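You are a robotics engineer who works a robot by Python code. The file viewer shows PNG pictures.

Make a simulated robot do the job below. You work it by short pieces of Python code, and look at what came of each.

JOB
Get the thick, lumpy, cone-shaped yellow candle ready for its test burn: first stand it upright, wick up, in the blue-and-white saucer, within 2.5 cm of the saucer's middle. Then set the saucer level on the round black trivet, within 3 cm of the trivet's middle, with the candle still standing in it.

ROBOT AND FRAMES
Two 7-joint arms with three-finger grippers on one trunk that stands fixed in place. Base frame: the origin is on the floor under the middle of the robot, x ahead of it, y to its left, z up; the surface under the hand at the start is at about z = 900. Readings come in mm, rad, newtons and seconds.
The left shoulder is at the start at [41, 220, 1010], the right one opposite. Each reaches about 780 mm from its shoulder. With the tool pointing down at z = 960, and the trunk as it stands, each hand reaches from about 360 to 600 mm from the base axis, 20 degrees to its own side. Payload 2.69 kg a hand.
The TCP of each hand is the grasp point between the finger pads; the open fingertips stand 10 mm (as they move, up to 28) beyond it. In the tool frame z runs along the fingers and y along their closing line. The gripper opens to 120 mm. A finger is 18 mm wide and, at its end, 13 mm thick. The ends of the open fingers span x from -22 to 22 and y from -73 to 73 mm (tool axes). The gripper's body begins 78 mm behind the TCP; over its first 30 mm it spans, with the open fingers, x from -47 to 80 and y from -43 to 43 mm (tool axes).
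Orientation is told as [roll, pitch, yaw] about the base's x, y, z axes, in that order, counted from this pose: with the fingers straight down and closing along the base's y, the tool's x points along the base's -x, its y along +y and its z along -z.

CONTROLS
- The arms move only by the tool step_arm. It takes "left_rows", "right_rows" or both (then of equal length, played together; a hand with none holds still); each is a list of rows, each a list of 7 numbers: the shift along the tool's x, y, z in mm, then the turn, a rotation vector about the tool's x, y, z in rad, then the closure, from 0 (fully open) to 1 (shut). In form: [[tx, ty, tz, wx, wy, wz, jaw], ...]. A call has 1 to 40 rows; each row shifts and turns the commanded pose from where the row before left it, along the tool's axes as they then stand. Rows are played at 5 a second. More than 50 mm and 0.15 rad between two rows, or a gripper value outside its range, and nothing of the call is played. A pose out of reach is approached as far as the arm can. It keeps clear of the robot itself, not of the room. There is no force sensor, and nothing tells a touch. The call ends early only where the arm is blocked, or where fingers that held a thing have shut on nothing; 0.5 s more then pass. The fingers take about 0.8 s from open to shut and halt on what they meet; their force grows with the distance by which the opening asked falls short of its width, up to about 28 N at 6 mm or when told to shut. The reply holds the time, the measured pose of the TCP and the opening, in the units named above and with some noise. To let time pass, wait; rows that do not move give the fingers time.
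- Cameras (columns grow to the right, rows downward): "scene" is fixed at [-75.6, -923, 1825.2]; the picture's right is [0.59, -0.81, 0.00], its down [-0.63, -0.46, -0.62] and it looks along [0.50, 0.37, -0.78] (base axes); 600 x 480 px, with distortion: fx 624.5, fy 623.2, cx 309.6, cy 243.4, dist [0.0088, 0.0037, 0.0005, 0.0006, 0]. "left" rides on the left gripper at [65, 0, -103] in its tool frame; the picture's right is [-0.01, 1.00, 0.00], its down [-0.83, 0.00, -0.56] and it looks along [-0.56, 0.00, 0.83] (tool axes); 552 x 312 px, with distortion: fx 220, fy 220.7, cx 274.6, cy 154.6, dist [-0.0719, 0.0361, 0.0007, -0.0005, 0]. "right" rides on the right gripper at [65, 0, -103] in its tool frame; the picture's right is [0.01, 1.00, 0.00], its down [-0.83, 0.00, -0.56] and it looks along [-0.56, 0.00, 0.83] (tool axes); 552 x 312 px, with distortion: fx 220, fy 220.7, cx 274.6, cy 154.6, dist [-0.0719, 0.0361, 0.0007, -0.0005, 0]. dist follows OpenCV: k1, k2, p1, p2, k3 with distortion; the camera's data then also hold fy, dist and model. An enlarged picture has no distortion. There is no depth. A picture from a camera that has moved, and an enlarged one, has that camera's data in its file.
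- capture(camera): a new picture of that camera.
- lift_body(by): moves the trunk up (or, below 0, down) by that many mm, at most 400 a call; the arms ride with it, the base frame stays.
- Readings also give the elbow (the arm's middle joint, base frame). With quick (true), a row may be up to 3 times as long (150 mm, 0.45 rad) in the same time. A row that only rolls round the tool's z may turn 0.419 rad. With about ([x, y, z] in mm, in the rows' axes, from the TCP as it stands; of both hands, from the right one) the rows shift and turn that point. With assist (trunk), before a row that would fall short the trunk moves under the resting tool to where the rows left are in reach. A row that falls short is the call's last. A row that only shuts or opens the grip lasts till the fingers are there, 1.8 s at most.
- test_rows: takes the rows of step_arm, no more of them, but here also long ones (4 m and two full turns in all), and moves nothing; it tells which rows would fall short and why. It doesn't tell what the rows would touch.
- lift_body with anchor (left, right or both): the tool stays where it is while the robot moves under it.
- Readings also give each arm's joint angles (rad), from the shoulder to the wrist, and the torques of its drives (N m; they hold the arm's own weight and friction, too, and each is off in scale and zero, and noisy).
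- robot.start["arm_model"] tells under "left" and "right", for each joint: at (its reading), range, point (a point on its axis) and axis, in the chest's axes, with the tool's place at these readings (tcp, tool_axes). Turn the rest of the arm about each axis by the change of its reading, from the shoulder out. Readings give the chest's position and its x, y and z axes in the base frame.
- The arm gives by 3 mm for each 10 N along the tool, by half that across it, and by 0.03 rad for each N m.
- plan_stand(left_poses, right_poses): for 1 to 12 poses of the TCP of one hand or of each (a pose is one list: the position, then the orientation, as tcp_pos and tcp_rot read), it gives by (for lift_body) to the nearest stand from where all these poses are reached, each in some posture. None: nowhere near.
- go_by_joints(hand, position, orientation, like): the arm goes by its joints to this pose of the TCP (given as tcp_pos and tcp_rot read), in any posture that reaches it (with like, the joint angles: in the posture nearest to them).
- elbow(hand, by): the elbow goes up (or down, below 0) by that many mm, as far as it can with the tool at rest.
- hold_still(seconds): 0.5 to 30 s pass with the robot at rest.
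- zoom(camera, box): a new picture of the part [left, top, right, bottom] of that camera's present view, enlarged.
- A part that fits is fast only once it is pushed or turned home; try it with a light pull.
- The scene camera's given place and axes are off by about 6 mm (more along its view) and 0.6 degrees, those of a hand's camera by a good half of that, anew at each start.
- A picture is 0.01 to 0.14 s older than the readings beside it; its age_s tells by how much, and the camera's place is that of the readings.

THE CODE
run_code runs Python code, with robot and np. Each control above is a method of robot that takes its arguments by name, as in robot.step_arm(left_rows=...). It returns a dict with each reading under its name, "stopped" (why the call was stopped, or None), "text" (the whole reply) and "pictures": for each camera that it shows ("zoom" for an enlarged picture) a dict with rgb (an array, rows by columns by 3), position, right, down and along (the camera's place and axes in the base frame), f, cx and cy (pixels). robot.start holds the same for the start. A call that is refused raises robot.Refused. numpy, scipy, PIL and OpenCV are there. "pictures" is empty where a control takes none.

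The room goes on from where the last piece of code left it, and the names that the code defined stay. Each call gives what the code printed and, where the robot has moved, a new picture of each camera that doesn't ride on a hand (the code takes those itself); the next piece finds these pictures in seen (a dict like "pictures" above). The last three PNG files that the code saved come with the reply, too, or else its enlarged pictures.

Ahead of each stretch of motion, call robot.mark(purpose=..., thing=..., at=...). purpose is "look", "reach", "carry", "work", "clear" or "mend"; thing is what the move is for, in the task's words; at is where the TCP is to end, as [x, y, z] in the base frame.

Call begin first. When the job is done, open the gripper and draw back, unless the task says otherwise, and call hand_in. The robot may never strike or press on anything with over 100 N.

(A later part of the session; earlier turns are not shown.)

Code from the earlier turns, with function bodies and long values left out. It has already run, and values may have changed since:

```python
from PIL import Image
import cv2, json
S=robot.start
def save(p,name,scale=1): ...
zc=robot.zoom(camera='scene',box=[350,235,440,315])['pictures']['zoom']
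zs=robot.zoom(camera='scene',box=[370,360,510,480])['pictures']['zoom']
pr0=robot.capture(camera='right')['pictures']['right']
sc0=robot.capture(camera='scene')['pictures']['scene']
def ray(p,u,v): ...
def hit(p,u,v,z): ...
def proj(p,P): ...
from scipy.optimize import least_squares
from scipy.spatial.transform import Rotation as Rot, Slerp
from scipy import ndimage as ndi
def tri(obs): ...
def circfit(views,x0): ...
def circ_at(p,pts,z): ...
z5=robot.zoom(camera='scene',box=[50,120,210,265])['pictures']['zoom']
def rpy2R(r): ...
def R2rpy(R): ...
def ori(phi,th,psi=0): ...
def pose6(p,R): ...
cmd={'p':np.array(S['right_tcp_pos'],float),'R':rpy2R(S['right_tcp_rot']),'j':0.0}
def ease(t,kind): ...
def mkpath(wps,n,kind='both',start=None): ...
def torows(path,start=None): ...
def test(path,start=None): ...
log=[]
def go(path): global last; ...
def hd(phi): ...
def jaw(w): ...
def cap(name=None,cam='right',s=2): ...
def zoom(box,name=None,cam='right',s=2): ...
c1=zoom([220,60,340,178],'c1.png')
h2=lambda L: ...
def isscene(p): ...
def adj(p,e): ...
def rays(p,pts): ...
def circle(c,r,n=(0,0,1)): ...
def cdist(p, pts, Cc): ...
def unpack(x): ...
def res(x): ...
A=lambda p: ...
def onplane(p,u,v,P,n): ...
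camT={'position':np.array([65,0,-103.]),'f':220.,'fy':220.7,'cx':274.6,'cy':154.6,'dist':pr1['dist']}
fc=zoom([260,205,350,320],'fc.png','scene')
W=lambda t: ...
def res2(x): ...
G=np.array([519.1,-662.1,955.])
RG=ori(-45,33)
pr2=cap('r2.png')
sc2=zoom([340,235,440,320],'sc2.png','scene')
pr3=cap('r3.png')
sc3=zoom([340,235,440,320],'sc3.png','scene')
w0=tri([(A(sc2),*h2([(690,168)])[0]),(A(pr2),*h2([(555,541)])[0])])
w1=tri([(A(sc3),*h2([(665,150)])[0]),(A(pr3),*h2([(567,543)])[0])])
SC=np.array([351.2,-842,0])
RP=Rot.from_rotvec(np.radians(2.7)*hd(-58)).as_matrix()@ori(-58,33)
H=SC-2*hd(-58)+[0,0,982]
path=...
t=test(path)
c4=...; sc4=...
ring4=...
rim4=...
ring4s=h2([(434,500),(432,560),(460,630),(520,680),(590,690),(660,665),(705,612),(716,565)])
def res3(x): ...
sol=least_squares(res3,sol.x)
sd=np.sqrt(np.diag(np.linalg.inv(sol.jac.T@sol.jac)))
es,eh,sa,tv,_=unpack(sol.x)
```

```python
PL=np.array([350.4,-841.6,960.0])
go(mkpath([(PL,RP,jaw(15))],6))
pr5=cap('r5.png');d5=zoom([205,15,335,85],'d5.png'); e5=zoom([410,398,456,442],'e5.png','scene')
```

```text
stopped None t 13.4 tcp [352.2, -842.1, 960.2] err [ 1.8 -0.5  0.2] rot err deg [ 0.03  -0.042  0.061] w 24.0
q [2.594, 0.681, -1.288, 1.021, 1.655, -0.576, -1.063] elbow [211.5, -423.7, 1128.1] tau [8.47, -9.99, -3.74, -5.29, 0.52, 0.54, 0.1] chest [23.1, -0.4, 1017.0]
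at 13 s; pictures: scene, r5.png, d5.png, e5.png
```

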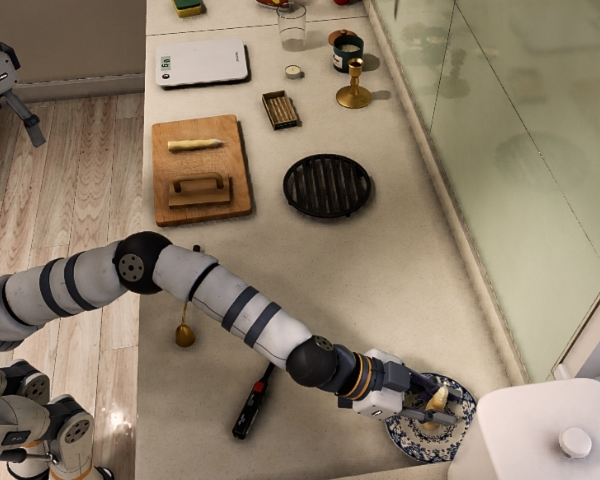

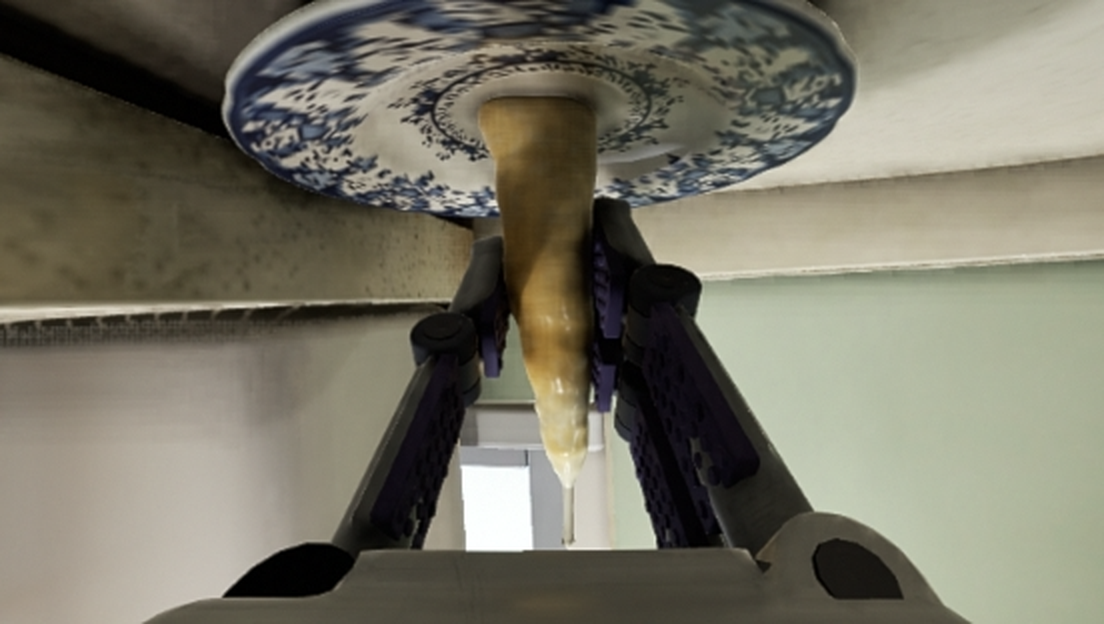

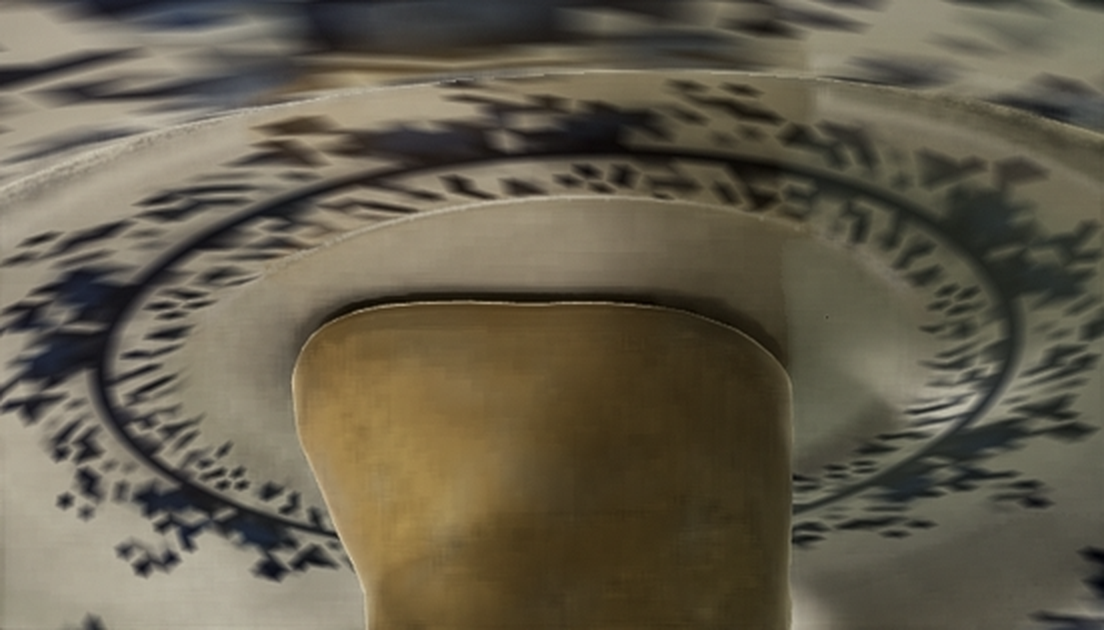

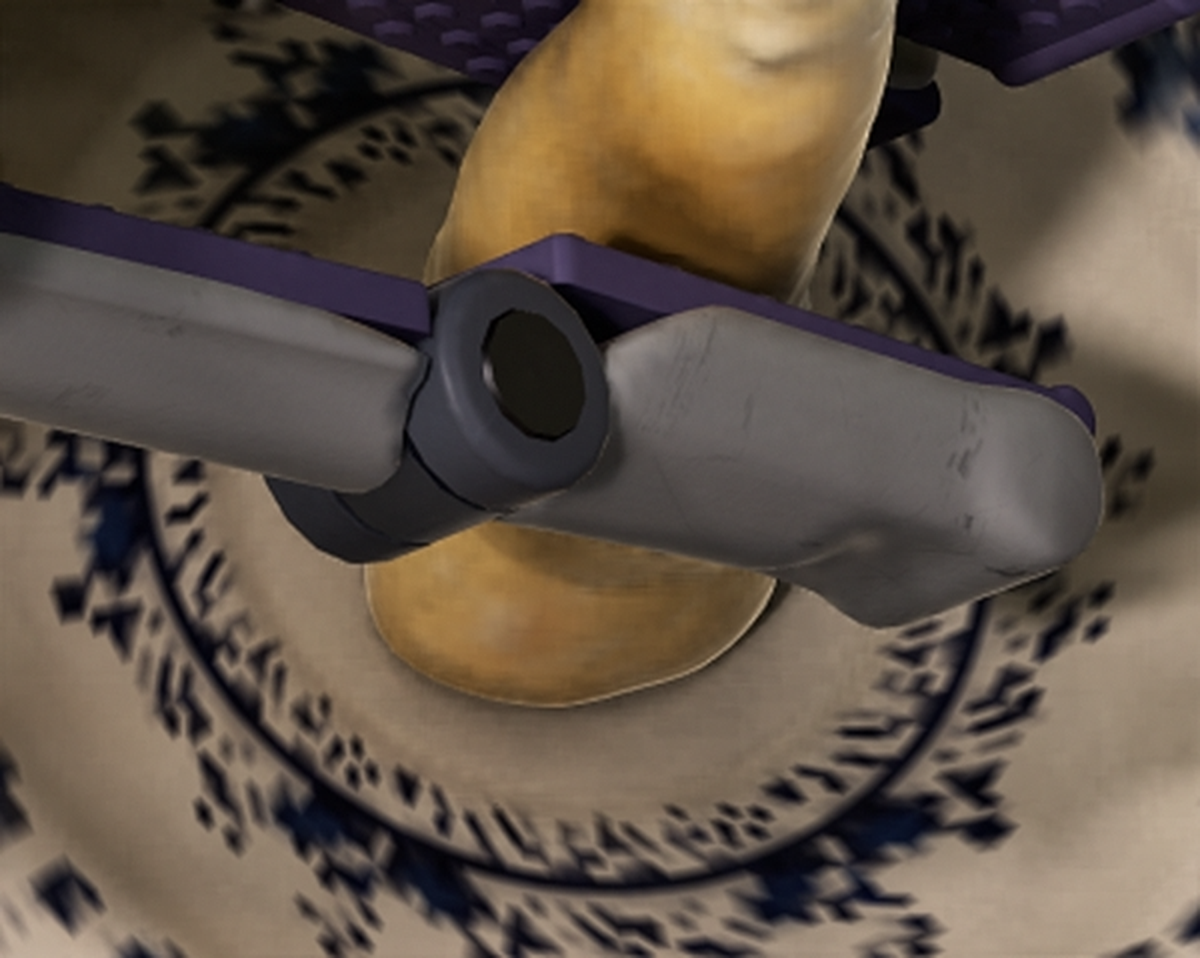

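```python
g5=zoom([105,0,435,120],None);g5a=zoom([105,0,275,100],None);g5b=zoom([265,0,435,100],None);g5c=zoom([190,0,350,60],None)
PL=np.array([350.4,-841.6,957.8])
go(mkpath([(PL,RP,jaw(15))],2))
pr6=cap('r6.png');d6=zoom([205,15,335,85],'d6.png'); e6=zoom([410,398,456,442],'e6.png','scene')
```

```text
stopped None t 13.9 tcp [352.2, -842.0, 959.7] err [ 1.8 -0.4  1.9] rot err deg [-0.086 -0.067  0.013] w 24.0
q [2.594, 0.681, -1.285, 1.023, 1.658, -0.574, -1.068] elbow [211.5, -423.7, 1128.1] tau [7.53, -8.61, -2.91, -4.6, 0.41, 0.4, 0.0] chest [23.0, -0.3, 1017.0]
at 14 s; pictures: scene, r6.png, d6.png, e6.png
```

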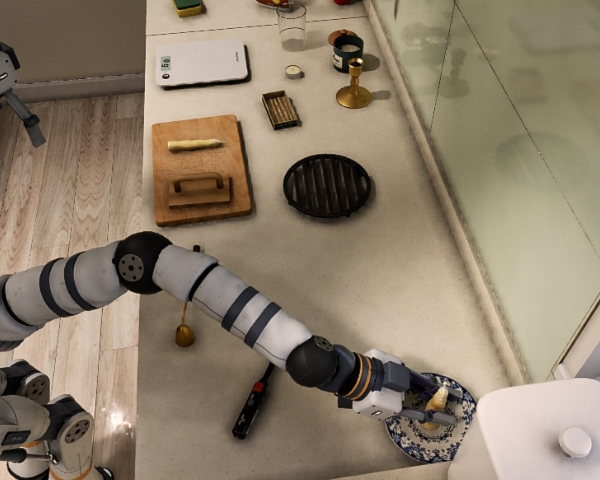

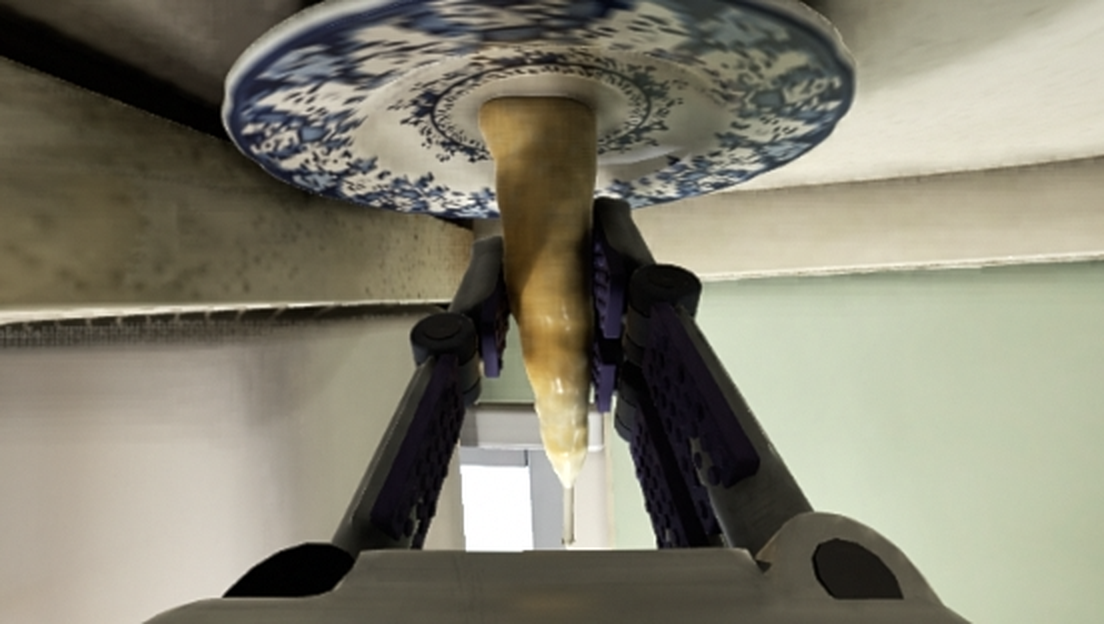

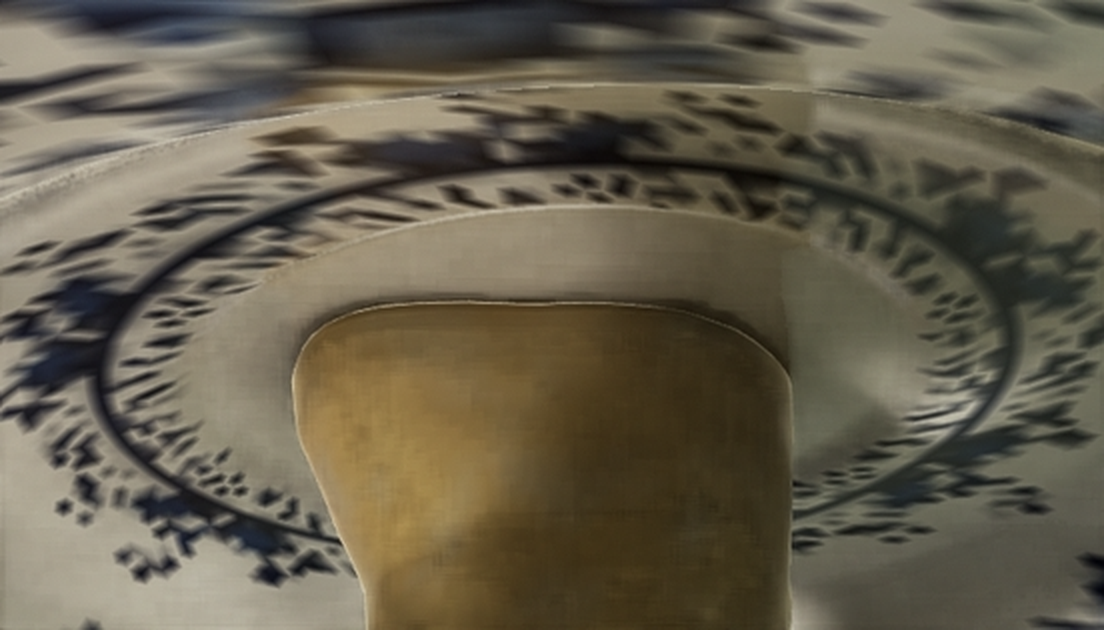

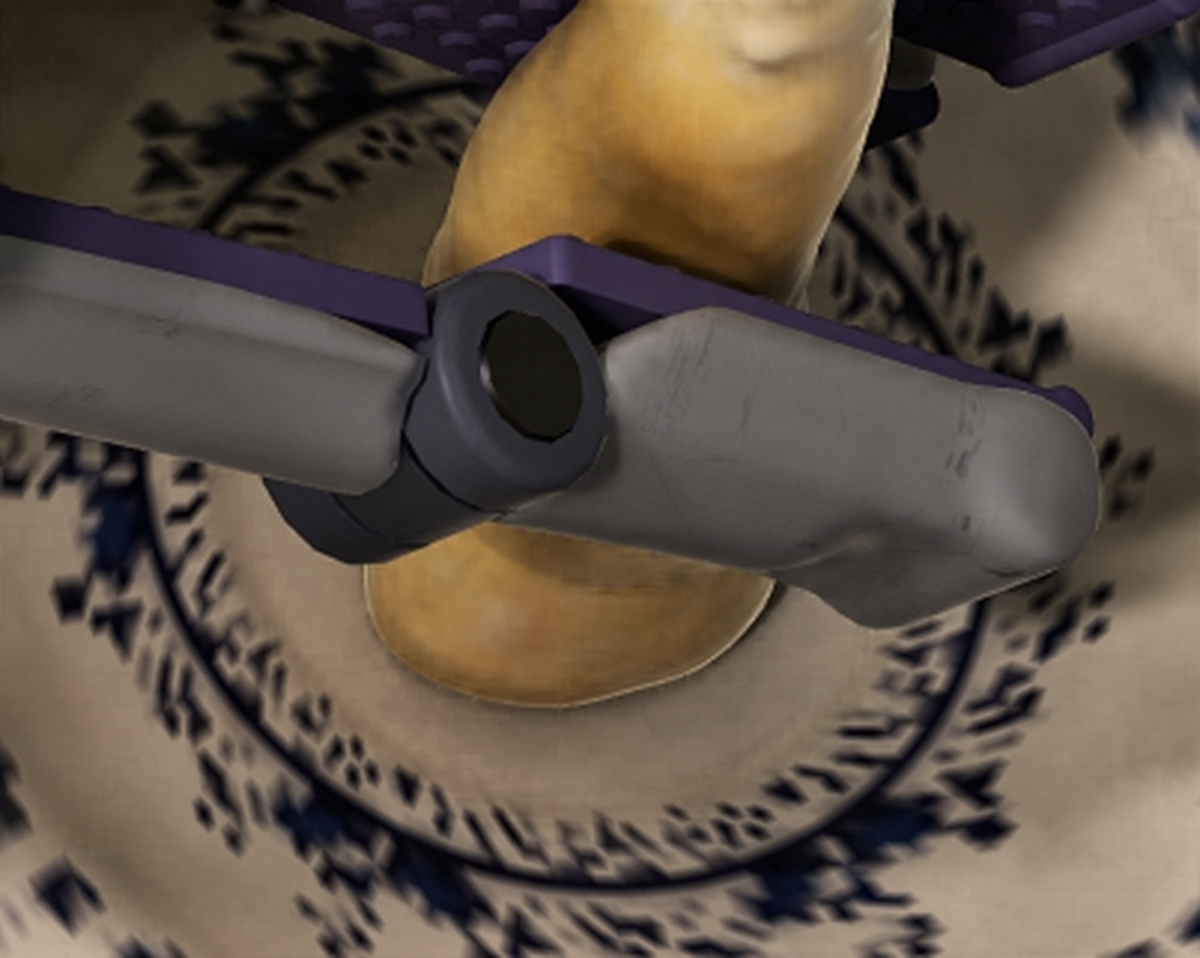

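```python
def gray(p,s=1.0):
    g=np.log(np.array(p['rgb'],float)[...,0]+15);return ndi.gaussian_filter(g,s)
def samp(p,g,P):
    uv=proj(p,P);ok=(uv[:,0]>1)&(uv[:,1]>1)&(uv[:,0]<g.shape[1]-2)&(uv[:,1]<g.shape[0]-2)
    return ndi.map_coordinates(g,uv[:,::-1].T,order=1,mode='nearest'),ok
def ncc(pa,ga,pb,gb,P):
    a,oa=samp(pa,ga,P);b,ob=samp(pb,gb,P)
    a=a-ndi.gaussian_filter1d(a,25);b=b-ndi.gaussian_filter1d(b,25);o=oa&ob
    if o.sum()<40: return -1
    return np.corrcoef(a[o],b[o])[0,1]
def prof(pa,pb,a0,a1):
    ga,gb=gray(pa),gray(pb,.7);pa,pb=A(pa),A(pb);an=np.radians(np.arange(a0,a1,.3));out=[]
    for r in (27,33,36,39,52,55,58,61,64,67,70):
        zz=np.arange(900,926,.2)
        sc=[np.mean([ncc(pa,ga,pb,gb,np.c_[sa[0]+(r+d)*np.cos(an),sa[1]+(r+d)*np.sin(an),np.full(len(an),z+.3*d)]) for d in (-1,0,1)]) for z in zz]
        out.append('%d:%.1f(%.2f)'%(r,zz[np.argmax(sc)],max(sc)))
    print(a0,a1,' '.join(out))
for a0,a1 in [(-35,15),(15,65),(65,110),(100,145),(135,180),(180,215)]: prof(zs,g5,a0,a1)
prof(zs,c4,-40,10)
prof(g5,c4,-40,10);prof(g5,c4,-125,-80)
save(g5,'g5.png',2);save(g5c,'g5c.png',2)
```

```text
-35 15 27:904.8(0.50) 33:905.2(0.85) 36:905.4(0.77) 39:906.2(0.74) 52:913.6(0.82) 55:914.6(0.88) 58:915.4(0.85) 61:915.6(0.68) 64:916.6(0.61) 67:917.2(0.71) 70:917.8(0.83)
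15 65 27:904.6(0.69) 33:905.0(0.94) 36:905.6(0.95) 39:906.2(0.96) 52:913.4(0.95) 55:914.6(0.96) 58:915.4(0.95) 61:916.0(0.94) 64:916.6(0.93) 67:917.2(0.94) 70:918.0(0.96)
65 110 27:904.6(0.85) 33:905.2(0.86) 36:905.6(0.90) 39:906.4(0.86) 52:913.8(0.85) 55:914.8(0.91) 58:915.6(0.91) 61:916.2(0.86) 64:916.8(0.89) 67:917.4(0.90) 70:918.0(0.89)
100 145 27:905.0(0.67) 33:905.4(0.91) 36:905.8(0.88) 39:906.6(0.80) 52:914.0(0.76) 55:915.2(0.89) 58:915.8(0.92) 61:916.4(0.89) 64:917.0(0.93) 67:917.6(0.91) 70:918.2(0.86)
135 180 27:905.0(0.50) 33:905.4(0.82) 36:906.0(0.88) 39:906.8(0.65) 52:914.4(0.81) 55:915.2(0.91) 58:916.0(0.92) 61:916.6(0.83) 64:917.2(0.89) 67:917.8(0.94) 70:918.4(0.92)
180 215 27:905.0(0.47) 33:905.4(0.68) 36:906.0(0.77) 39:907.0(0.72) 52:914.4(0.66) 55:915.4(0.63) 58:916.2(0.87) 61:917.0(0.65) 64:917.4(0.74) 67:918.0(0.85) 70:918.8(0.80)
-40 10 27:906.2(0.68) 33:906.4(0.81) 36:906.8(0.73) 39:918.2(0.57) 52:915.2(0.79) 55:915.8(0.81) 58:916.8(0.84) 61:917.0(0.80) 64:917.8(0.80) 67:918.4(0.86) 70:919.0(0.88)
-40 10 27:920.8(0.64) 33:916.4(0.71) 36:915.0(0.75) 39:913.8(0.79) 52:910.6(0.72) 55:908.4(0.81) 58:910.4(0.82) 61:912.0(0.83) 64:910.4(0.81) 67:912.8(0.81) 70:911.8(0.74)
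-125 -80 27:924.6(0.35) 33:903.8(0.60) 36:903.0(0.85) 39:903.0(0.84) 52:910.2(0.94) 55:909.2(0.97) 58:906.6(0.95) 61:912.8(0.93) 64:914.0(0.94) 67:914.2(0.95) 70:914.6(0.95)
at 14 s; pictures: g5.png, g5c.png
```

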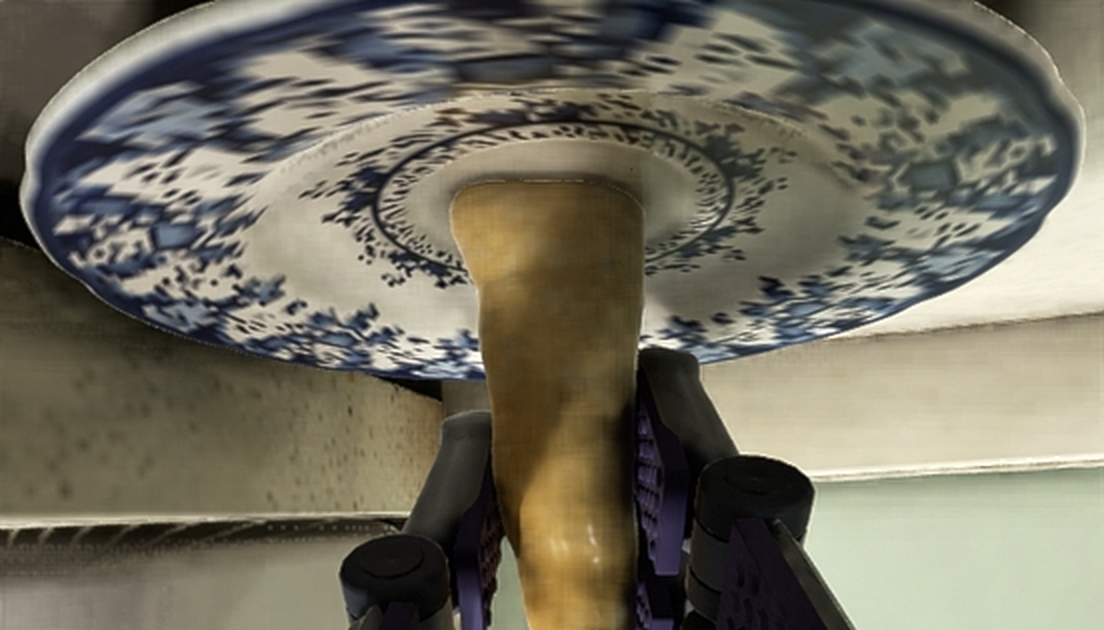

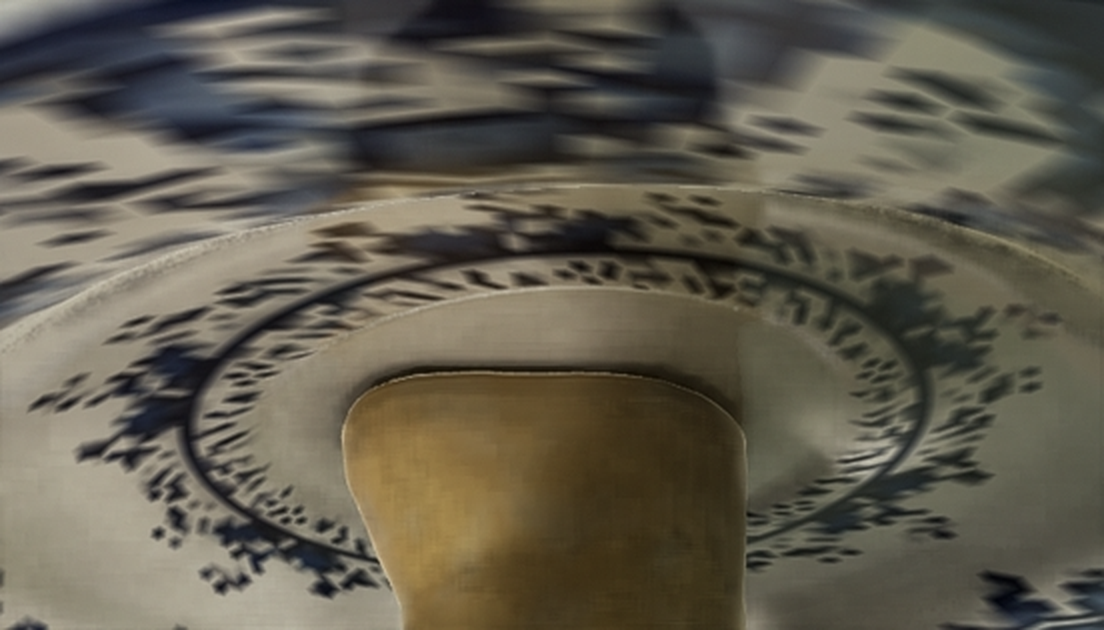

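```python
B=PL-62*hd(-58)+[0,0,10]
robot.mark(purpose='clear',thing='thick cone-shaped yellow candle',at=list(B))
P1=PL+[0,0,1.2]
op=[(P1,RP,jaw(w)) for w in (22,28,38,52,60)]
path=op+mkpath([(B,RP,jaw(60))],7,start={'p':P1,'R':RP,'j':jaw(60)})
go(path)
pr7=cap('r7.png');g7=zoom([150,20,400,150],'g7.png');sc7=zoom([370,345,500,475],'sc7.png','scene')
print(last['text'])
print('lighter',[hit(A(sc0),u,v,915) for u,v in [(278,351),(264,381),(258,392),(233,432),(245,437)]])
```

```text
stopped None t 17.4 tcp [319.6, -787.6, 966.1] err [ 2.055  1.421 -1.7  ] rot err deg [-0.136 -0.094  0.013] w 60.2
q [2.684, 0.476, -1.361, 1.457, 1.936, -0.654, -1.426] elbow [227.0, -378.6, 1170.7] tau [8.09, -9.74, -4.58, -4.93, 0.62, 0.09, 0.1] chest [22.3, -0.8, 1017.1]
time: 17.4
left_tcp_pos: [277.0, -52.8, 1154.8]
left_tcp_rot: [0.0, -0.001, 0.001]
left_width: 119.9
left_joint angles: [2.96, -0.056, 1.548, 1.058, -0.606, -1.943, 1.299]
left_joint torques: [8.66, 5.47, 2.76, -4.11, -0.13, -0.04, -0.03]
left_elbow: [191.4, 175.8, 1255.3]
right_tcp_pos: [319.6, -787.6, 966.1]
right_tcp_rot: [0.087, -0.996, -1.085]
right_width: 60.2
right_joint angles: [2.684, 0.476, -1.361, 1.457, 1.936, -0.654, -1.426]
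right_joint torques: [8.09, -9.74, -4.58, -4.93, 0.62, 0.09, 0.1]
right_elbow: [227.0, -378.6, 1170.7]
right joints allow a turn about the tool's z of: [4.538, -2.443]
trunk travel left (down, up): [-378.0, 60.0]
chest position: [22.3, -0.8, 1017.1]
chest axes: [[0.9292, 0.0, -0.3697], [0.0, 1.0, 0.0], [0.3697, 0.0, 0.9292]]
lighter [array([ 300.53 , -580.935,  915.   ]), array([ 244.786, -596.642,  915.   ]), array([ 224.45 , -601.045,  915.   ]), array([ 151.61 , -612.328,  915.   ]), array([ 156.499, -631.909,  915.   ])]
at 17 s; pictures: scene, r7.png, g7.png, sc7.png
```

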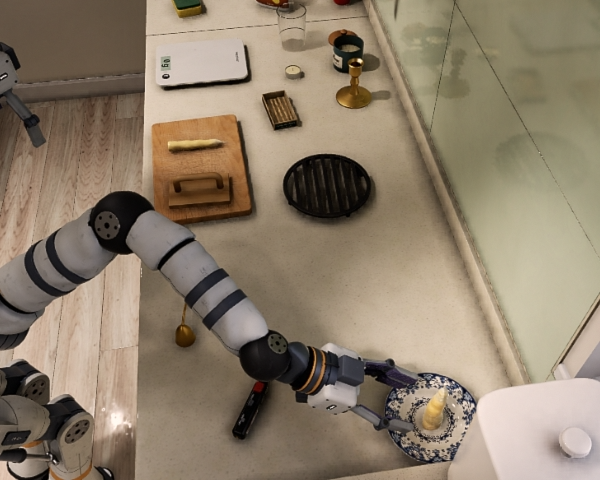

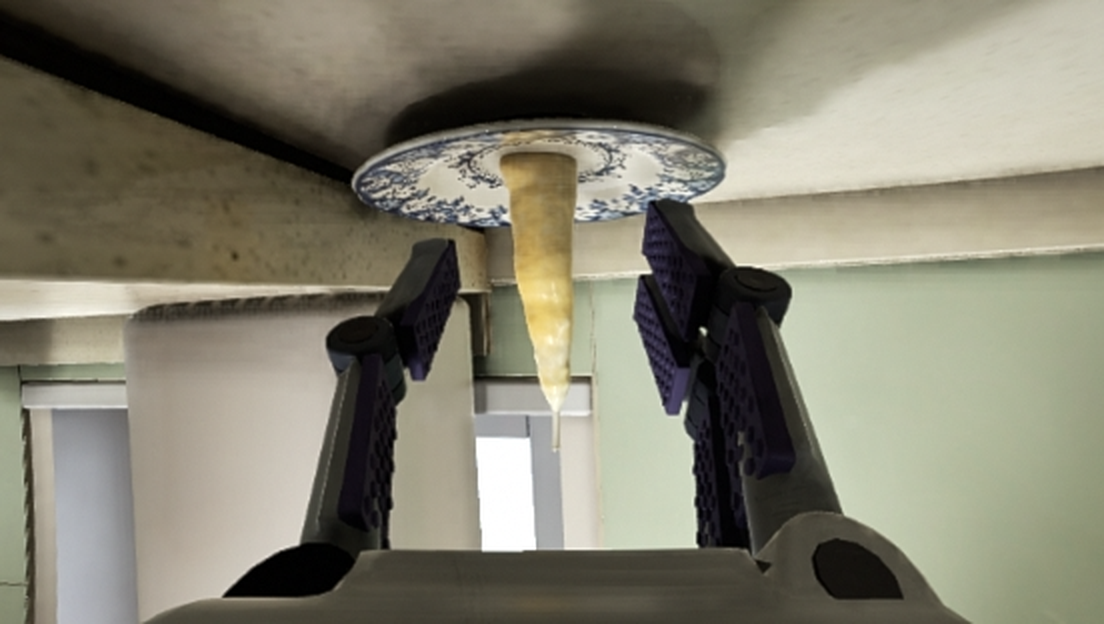

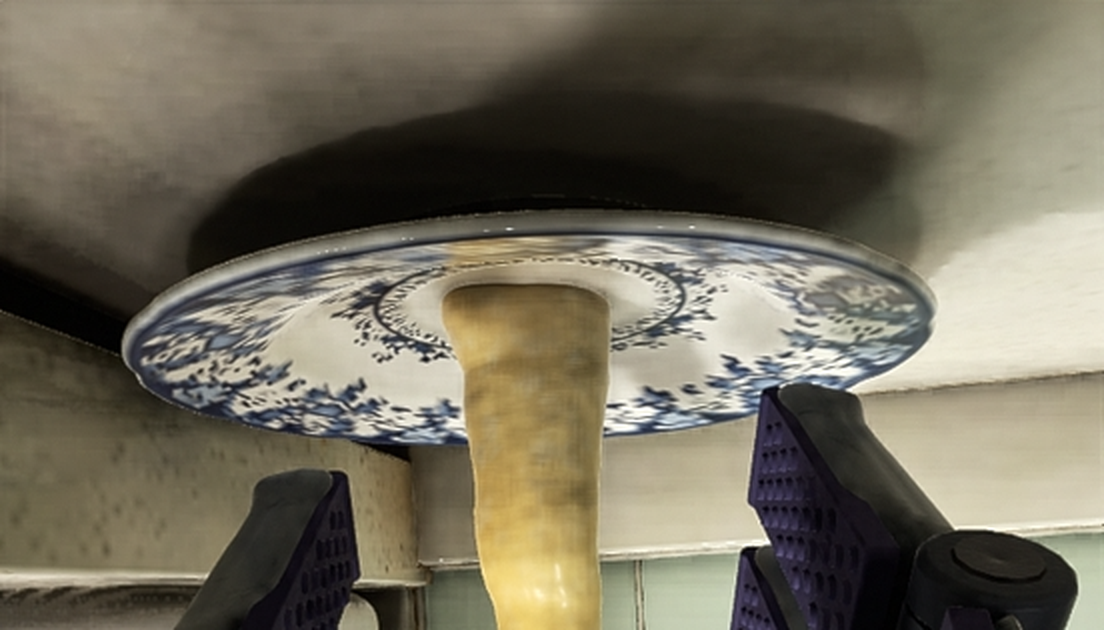

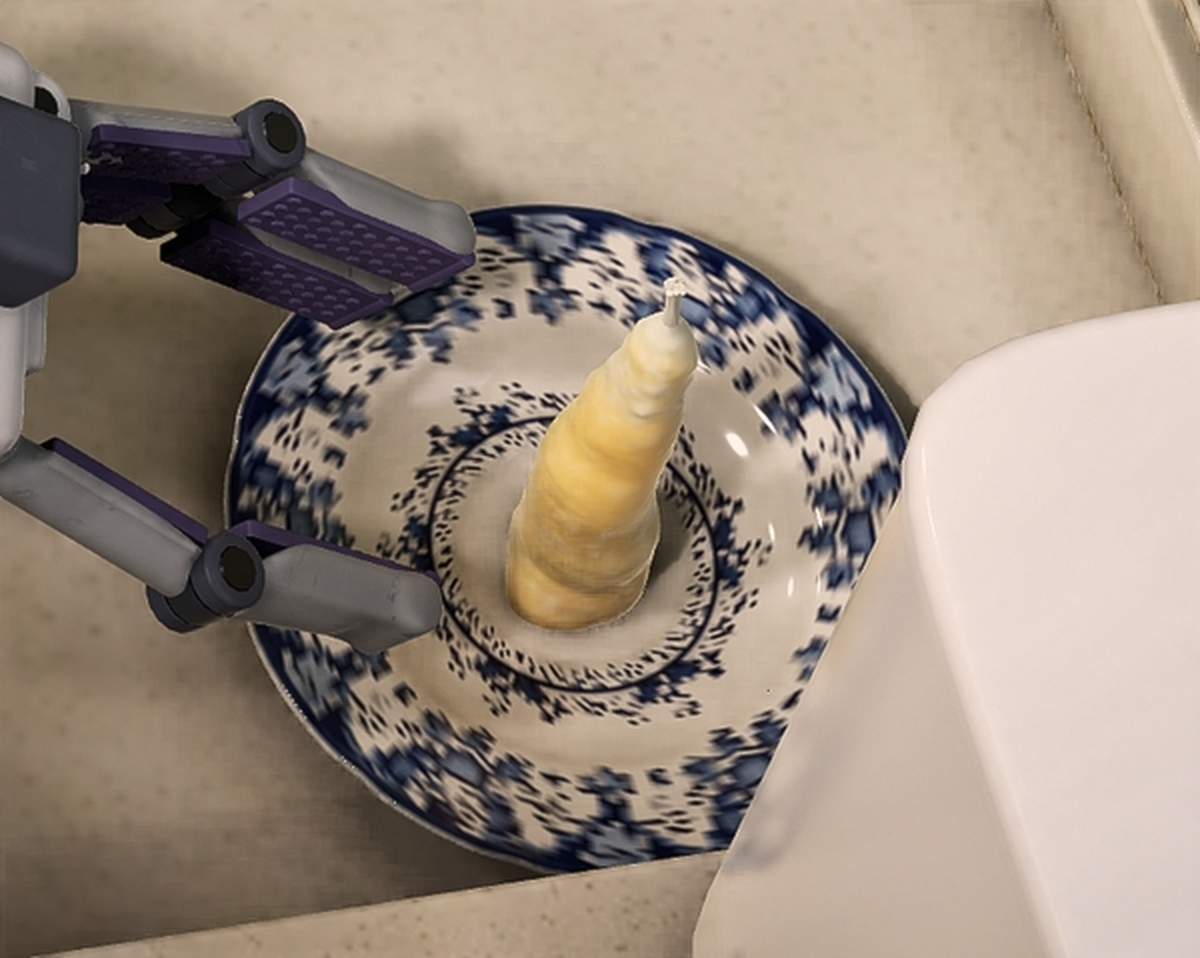

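```python
def intool(p,r):
    q=dict(A(p));R=rpy2R(r['right_tcp_rot']);q['position']=R.T@(q['position']-np.array(r['right_tcp_pos']))
    for k in ('right','down','along'): q[k]=R.T@q[k]
    return q
V=[intool(z5,S),intool(fc,log[0]),intool(sc2,log[1]),intool(sc4,log[3])]
for nm,uvs in {'back-x':[(769,313),(130,447),(65,420),(149,391)],'front-x':[(804,442),(298,505),(267,478),(308,446)],'front+x':[(682,541),(193,607),(130,608),(194,498)],'back+x':[(642,413),(25,553),None,(36,446)]}.items():
    print(nm,tri([(v,*h2([uv])[0]) for v,uv in zip(V,uvs) if uv]))
zl=zoom([215,340,300,445],'zl.png','scene')
zg=zoom([230,315,430,450],'zg.png','scene')
im=np.array(g7['rgb'],float);Image.fromarray((255*(im/255)**0.45).astype(np.uint8)).resize((1104,630),Image.LANCZOS).save('g7b.png')
print('red button',tri([(A(sc0),259,386.5),(A(pr0),108.5,48)]))
# rim edge nearest
for uv in [(560,210),(560,234)]:
    print(onplane(A(g7),*h2([uv])[0],np.r_[sa[:2],0]-74*hd(-58),hd(-58)))
```

```text
back-x (array([ -15.408,  -41.602, -126.867]), [0.1, 0.4, 0.3, 0.2])
front-x (array([-15.521, -41.763, -90.83 ]), [0.2, 0.3, 0.3, 0.4])
front+x (array([ 18.326, -41.92 , -90.711]), [0.0, 0.3, 0.3, 0.5])
back+x (array([  18.521,  -41.85 , -126.951]), [0.1, 0.4, 0.3])
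red button (array([ 228.558, -599.498,  924.133]), [1.0, 1.0])
[ 316.459 -776.868  917.039]
[ 316.349 -776.936  919.89 ]
at 17 s; pictures: zl.png, zg.png, g7b.png
```

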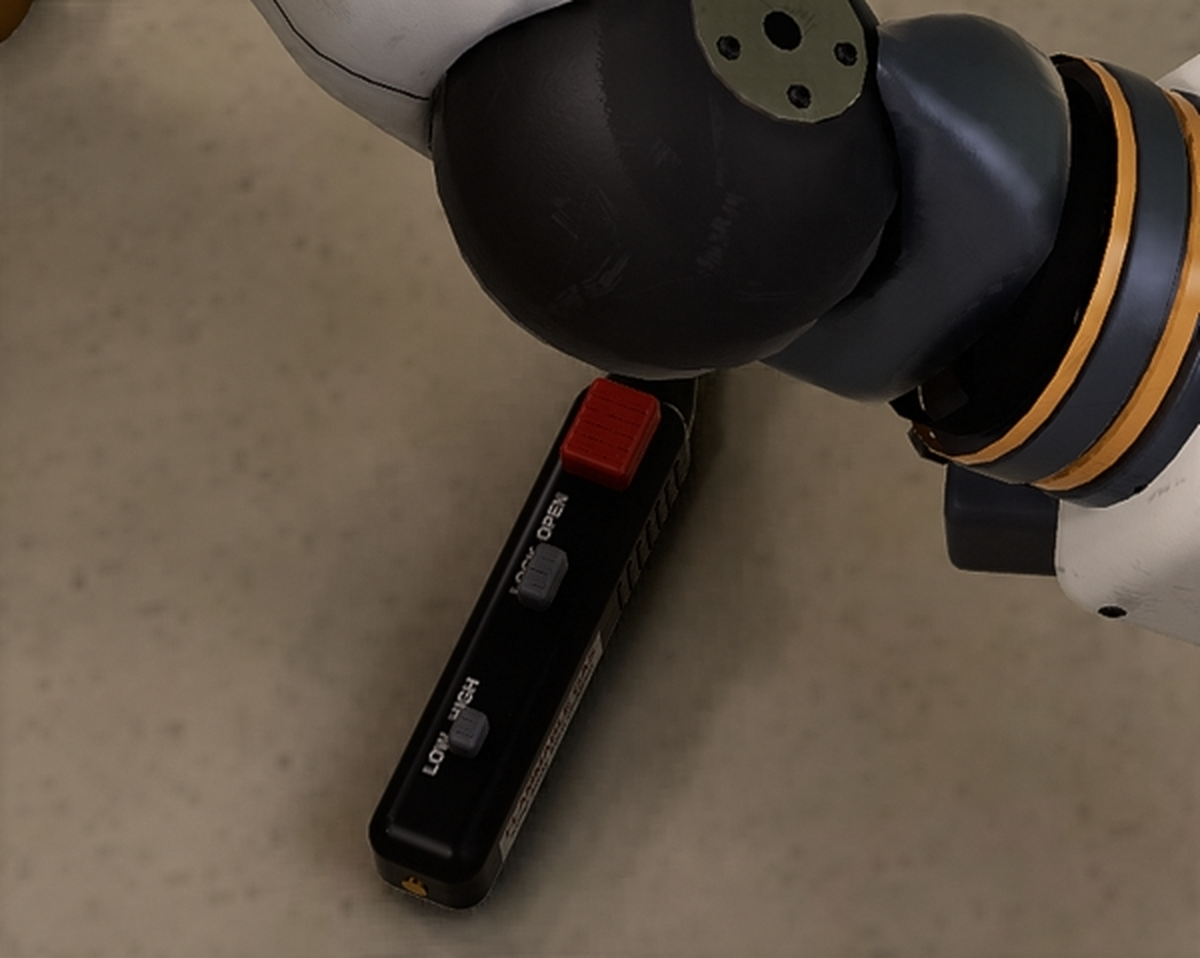

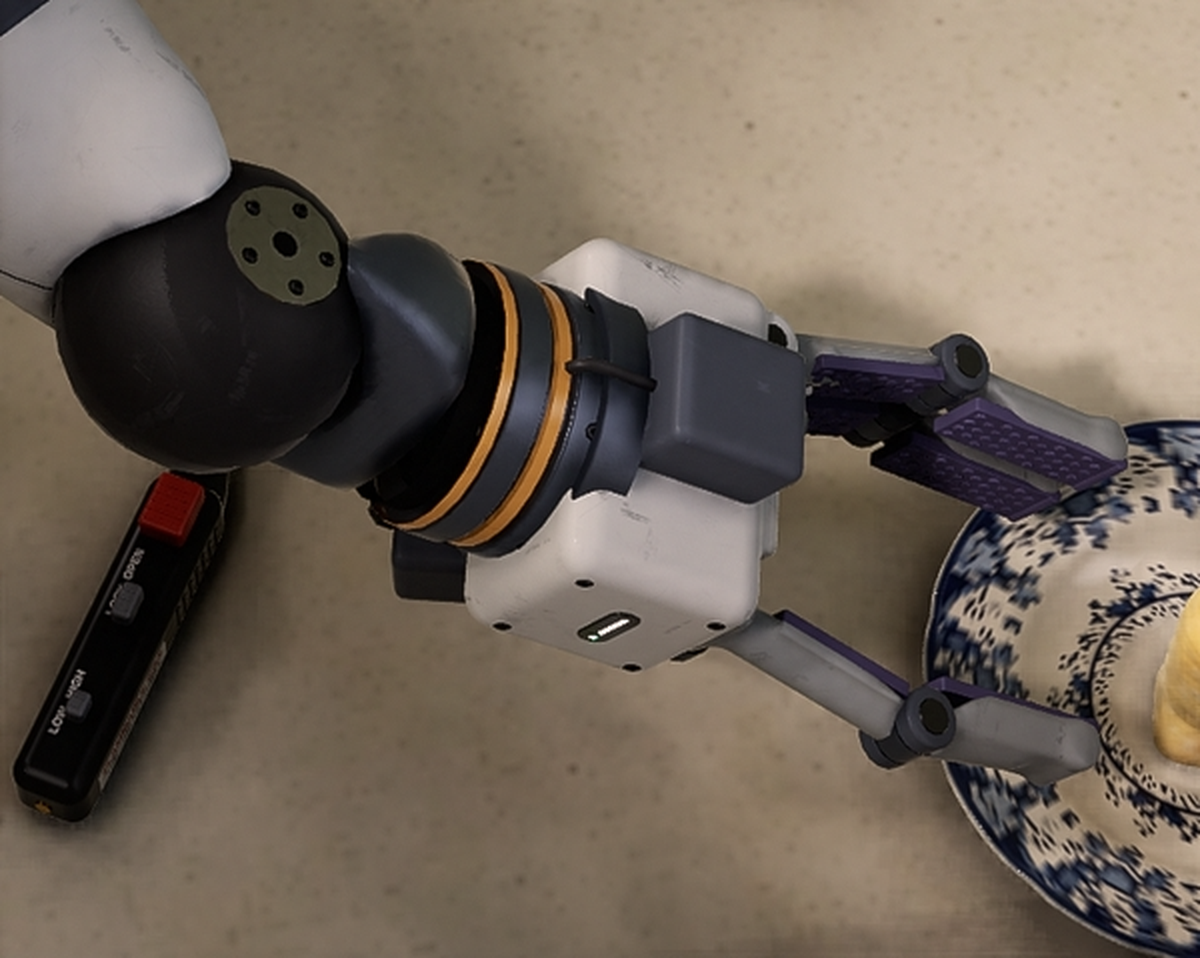

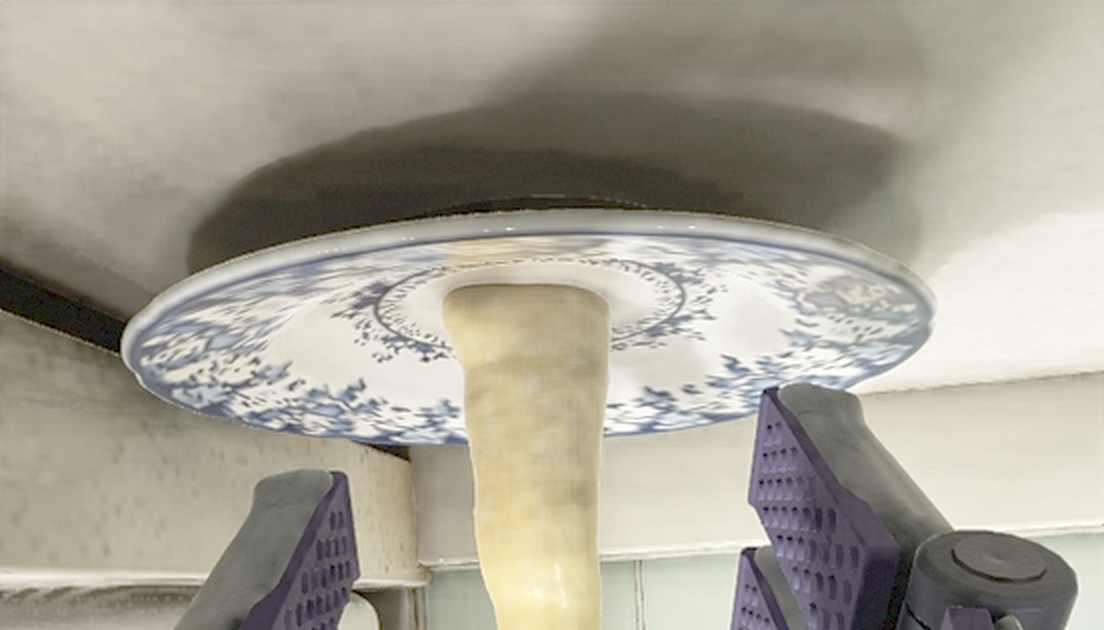

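```python
cT=adj(camT,eh);X_=np.array([1.,0,0])
for w,uv in ((120,(343,265)),(57,(460,238.5)),(24,(502,237))): print(w,onplane(cT,*h2([uv])[0],X_*9,X_))
print('board',[hit(A(sc0),u,v,918) for u,v in [(252,211),(160,223),(236,114),(152,124)]])
print('smoother',[hit(A(sc0),u,v,z) for u,v,z in [(230,201,930),(170,206,930),(220,176,965),(177,180,965)]])
def boxpts(x,y,z,n=5): return np.array(np.meshgrid(np.linspace(*x,n),np.linspace(*y,n),np.linspace(*z,n))).reshape(3,-1).T
def gpts(w):
    t=28-(55-np.sqrt(55**2-(w/2-19.3)**2));a=np.linspace(0,2*np.pi,24)
    L=[boxpts((-25,27),(-43,43),(-135,-78)),boxpts((-47,-25),(-18,18),(-125,-85)),boxpts((50,86),(-16,16),(-130,-95))]
    for s,xx in ((-1,9),(1,22)):
        L+=[boxpts((-xx,xx),(s*w/2,s*(w/2+13)),(t-50,t-9)),boxpts((-xx,xx),(s*w/2,s*(w/2+5)),(t-9,t)),boxpts((-xx,xx),(s*w/2,s*(w/2+20)),(t-62,t-48))]
    for z in range(-240,-134,15): L.append(np.c_[41*np.cos(a),41*np.sin(a),np.full(24,z)])
    return np.vstack(L)
from scipy.spatial import cKDTree
SC=np.array([351.3,-842.3,0])
def seg(a,b,w,n=25):
    a,b=np.array(a,float),np.array(b,float);d=np.cross(b-a,[0,0,1]);d/=np.linalg.norm(d)
    return np.vstack([np.linspace(a,b,n)+d*k for k in (-w,0,w)])
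OB={'lighter':np.vstack([seg((304,-580,916),(240,-597,917),5),seg((240,-597,929),(150,-622,927),12)]),
    'saucer':np.vstack([circle(SC+[0,0,z],r) for r,z in ((74,919.7),(74,917),(65,917.8),(55,915.8))]),
    'candle':np.vstack([circle(SC+[0,0,z],17-(z-905)*.11) for z in range(905,1030,6)])}
def clear(path,OB):
    for k,o in OB.items():
        T=cKDTree(o);print(k,[round(T.query(p+gpts(120*(1-j))@R.T)[0].min()) for p,R,j in path])
    print('low',[round((p+gpts(120*(1-j))@R.T)[:,2].min()) for p,R,j in path])
PH=-75
PRE=SC-111*hd(PH)+[0,0,930.5];RS=ori(PH,15,90)
pathS=mkpath([(SC-106*hd(-71)+[0,0,955],ori(-71,20,70),jaw(20)),(PRE,RS,jaw(16))],19)
clear(pathS,OB);test(pathS)
TC=np.array([662.4,-421,0])
for ph in (-10,0,10):
    test(pathS+[(SC-78*hd(PH)+[0,0,926],RS,1),(SC-78*hd(PH)+[0,0,965],ori(PH,8,90),1),((SC+TC)/2-78*hd(-40)+[0,0,965],ori(-40,8,90),1),(TC-78*hd(ph)+[0,0,965],ori(ph,8,90),1),(TC-78*hd(ph)+[0,0,940],ori(ph,10,90),1),(TC-150*hd(ph)+[0,0,960],ori(ph,12,90),1)])
```

```text
120 [  9.    -59.664   9.636]
57 [  9.    -28.76   27.343]
24 [  9.    -15.452  28.429]
board [array([ 511.643, -348.633,  918.   ]), array([ 381.89 , -226.668,  918.   ]), array([ 715.756, -130.915,  918.   ]), array([578.272,  -4.388, 918.   ])]
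smoother [array([ 498.337, -304.769,  930.   ]), array([ 418.603, -220.078,  930.   ]), array([ 514.359, -269.426,  965.   ]), array([ 456.361, -210.035,  965.   ])]
lighter [55, 53, 51, 47, 40, 35, 36, 40, 38, 37, 39, 39, 37, 31, 21, 14, 14, 12, 11]
saucer [19, 20, 21, 22, 20, 18, 15, 13, 12, 12, 13, 14, 16, 15, 14, 13, 13, 13, 13]
candle [31, 31, 32, 33, 34, 35, 38, 41, 45, 49, 54, 59, 64, 66, 67, 67, 68, 68, 68]
low [936, 937, 938, 940, 938, 936, 934, 932, 930, 928, 927, 926, 926, 922, 917, 912, 908, 906, 906]
max step 6.6 0.14
every row is in reach
max step 222.4 0.611
right hand would fall short: row 22, 23, 24, 25 (row 22: joint 5 at its end (1 is at the shoulder); short by 146.0 mm and 0.419 rad; another posture of the arm reaches the last pose; with assist the robot looks for a place from which the rows are in reach)
max step 218.7 0.698
right hand would fall short: row 22, 23, 24, 25 (row 22: joint 5 at its end (1 is at the shoulder); short by 146.0 mm and 0.419 rad; another posture of the arm reaches the last pose; with assist the robot looks for a place from which the rows are in reach)
max step 218.7 0.873
right hand would fall short: row 22, 23, 24, 25 (row 22: joint 5 at its end (1 is at the shoulder); short by 146.0 mm and 0.419 rad; another posture of the arm reaches the last pose; with assist the robot looks for a place from which the rows are in reach)
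at 17 s; pictures: scene
```

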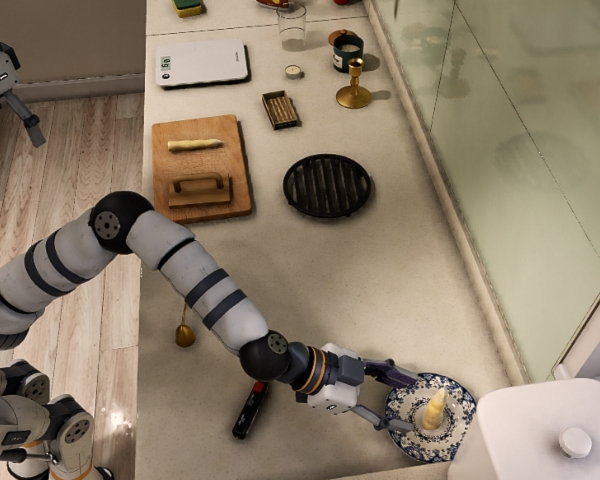

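```python
M=S['arm_model']['right'];AT=np.array(M['at']);RNG=np.array(M['range']);PTS=np.array(M['point']);AX=np.array(M['axis']);AX/=np.linalg.norm(AX,axis=1)[:,None]
CP=np.array(last['chest position']);CA=np.array(last['chest axes']).T
def fk(q):
    R=np.eye(3);t=np.zeros(3);J=[];a=[]
    for i in range(7):
        J.append(R@PTS[i]+t);a.append(R@AX[i])
        Ri=cv2.Rodrigues(AX[i]*(q[i]-AT[i]))[0];t=t+R@(PTS[i]-Ri@PTS[i]);R=R@Ri
    return CP+CA@(R@np.array(M['tcp'])+t),CA@R@np.array(M['tool_axes']).T,CP+np.array(J)@CA.T,np.array(a)@CA.T
q0=np.array(last['right_joint angles'])
p,R,J,_=fk(q0);print(p,R2rpy(R),J)
def swiv(J):
    s,e,w=J[1],J[3],J[5];u=(w-s)/np.linalg.norm(w-s);up=np.array([0,0,1.])-u[2]*u;up/=np.linalg.norm(up);l=np.cross(up,u)
    return np.degrees(np.arctan2((e-s)@l,(e-s)@up))
print([round(swiv(fk(r['right_joint angles'])[2])) for r in [S]+log])
def ik(p,R,sw,q):
    def f(q):
        a,b,J,_=fk(q);return np.r_[a-p,200*cv2.Rodrigues(b@R.T)[0].ravel(),2*(swiv(J)-sw)]
    s=least_squares(f,q);return s.x,s.cost
keys=[('now',cmd['p'],cmd['R']),('pre',PRE,RS),('grasp',SC-78*hd(PH)+[0,0,926],RS),('lift',SC-78*hd(PH)+[0,0,960],ori(PH,8,90)),('mid',(SC+TC)/2-78*hd(-40)+[0,0,960],ori(-40,8,90)),('triv',TC-78*hd(-5)+[0,0,940],ori(-5,10,90))]
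for sw in (70,45,20,0,-25,-50,-75):
    print('swivel',sw)
    for nm,p,R in keys:
        q,c=ik(p,R,sw,np.r_[q0[:4],0,.6,1.5]);print('  ',nm,q.round(2),round(c,1),'other q5',round((q[4]+2*np.pi)%(2*np.pi)-np.pi,2))
```

```text
[ 318.29  -789.342  965.833] [ 0.087 -0.996 -1.085] [[  40.884 -155.    1009.706]
 [  40.884 -221.    1009.706]
 [  98.521 -261.054 1061.712]
 [ 227.55  -379.024 1170.288]
 [ 236.653 -467.976 1155.436]
 [ 215.338 -635.299 1085.176]
 [ 241.023 -673.726 1055.393]]
[60, 48, 48, 48, 44, 42, 42, 42]
swivel 70
   now [ 2.34  0.44 -1.59  1.46 -1.01  0.96  1.93] 0.0 other q5 2.13
   pre [ 2.18  0.1  -1.32  1.85 -0.14  0.56  2.95] 0.0 other q5 3.0
   grasp [ 2.16  0.2  -1.32  1.69 -0.16  0.51  2.97] 0.0 other q5 2.98
   lift [ 2.17  0.18 -1.33  1.72  0.05  0.54  2.79] 0.0 other q5 -3.09
   mid [ 2.21 -0.2  -1.27  2.11 -0.1   1.13  2.83] 0.0 other q5 3.04
   triv [ 2.18 -0.36 -1.2   1.9  -0.23  1.35  2.83] 0.0 other q5 2.91
swivel 45
   now [ 2.65  0.47 -1.39  1.46 -1.2   0.69  1.75] 0.0 other q5 1.94
   pre [ 2.49  0.22 -1.09  1.85  0.19  0.57  2.28] 0.0 other q5 -2.95
   grasp [ 2.46  0.31 -1.09  1.69  0.18  0.51  2.27] 0.0 other q5 -2.96
   lift [ 2.48  0.29 -1.1   1.72  0.3   0.61  2.16] 0.0 other q5 -2.84
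   mid [ 2.55 -0.05 -0.99  2.11 -0.1   1.09  2.4 ] 0.0 other q5 3.04
   triv [ 2.48 -0.18 -0.85  1.9  -0.37  1.24  2.47] 0.0 other q5 2.77
swivel 20
   now [ 2.96  0.54 -1.2   1.46 -1.38  0.4   1.59] 0.0 other q5 1.76
   pre [ 2.79  0.4  -0.9   1.85  0.42  0.68  1.69] 0.0 other q5 -2.72
   grasp [ 2.74  0.48 -0.9   1.69  0.42  0.62  1.66] 0.0 other q5 -2.72
   lift [ 2.77  0.46 -0.91  1.72  0.44  0.73  1.65] 0.0 other q5 -2.7
   mid [ 2.83  0.19 -0.77  2.11 -0.08  1.06  1.95] 0.0 other q5 3.06
   triv [ 2.7   0.08 -0.56  1.9  -0.46  1.09  2.1 ] 0.0 other q5 2.68
swivel 0
   now [ 3.2   0.64 -1.07  1.46 -1.54  0.16  1.49] 0.0 other q5 1.6
   pre [ 3.01  0.58 -0.78  1.85  0.5   0.81  1.31] 0.0 other q5 -2.64
   grasp [ 2.96  0.65 -0.77  1.69  0.5   0.74  1.28] 0.0 other q5 -2.64
   lift [ 2.99  0.63 -0.78  1.72  0.46  0.85  1.3 ] 0.0 other q5 -2.68
   mid [ 3.03  0.41 -0.64  2.11 -0.05  1.04  1.59] 0.0 other q5 3.09
   triv [ 2.83  0.33 -0.37  1.9  -0.49  0.95  1.8 ] 0.0 other q5 2.65
swivel -25
   now [ 3.51  0.79 -0.94  1.46 -1.59 -0.14  1.22] 0.0 other q5 1.56
   pre [ 3.31  0.83 -0.7   1.85  0.51  0.99  0.91] 0.0 other q5 -2.64
   grasp [ 3.25  0.89 -0.67  1.69  0.5   0.9   0.87] 0.0 other q5 -2.64
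   lift [ 3.28  0.87 -0.68  1.72  0.42  1.    0.92] 0.0 other q5 -2.72
   mid [ 3.26  0.72 -0.53  2.11 -0.01  1.02  1.13] 0.0 other q5 3.13
   triv [ 2.93  0.66 -0.14  1.9  -0.45  0.78  1.37] 0.0 other q5 2.69
swivel -50
   now [ 3.86  0.97 -0.86  1.46 -1.79 -0.44  1.1 ] 0.0 other q5 1.35
   pre [ 3.69  1.09 -0.73  1.85  0.43  1.15  0.54] 0.0 other q5 -2.71
   grasp [ 3.62  1.14 -0.69  1.69  0.43  1.06  0.51] 0.0 other q5 -2.71
   lift [ 3.65  1.12 -0.69  1.72  0.33  1.13  0.56] 0.0 other q5 -2.81
   mid [ 3.55  1.04 -0.51  2.11  0.04  1.03  0.68] 0.0 other q5 -3.1
   triv [ 2.93  1.    0.13  1.9  -0.29  0.65  0.85] 0.0 other q5 2.85
swivel -75
   now [ 4.3   1.15 -0.91  1.46 -1.97 -0.73  0.94] 0.0 other q5 1.17
   pre [ 4.44  1.3  -1.15  1.85  0.31  1.29  0.19] 0.0 other q5 -2.83
   grasp [ 4.4   1.35 -1.13  1.69  0.3   1.18  0.16] 0.0 other q5 -2.84
   lift [ 4.38  1.33 -1.09  1.72  0.19  1.22  0.2 ] 0.0 other q5 -2.95
   mid [ 4.17  1.34 -0.86  2.11  0.08  1.05  0.22] 0.0 other q5 -3.06
   triv [ 2.58  1.31  0.73  1.9  -0.01  0.59  0.22] 0.0 other q5 3.13
at 17 s; pictures: none, as the robot has not moved
```

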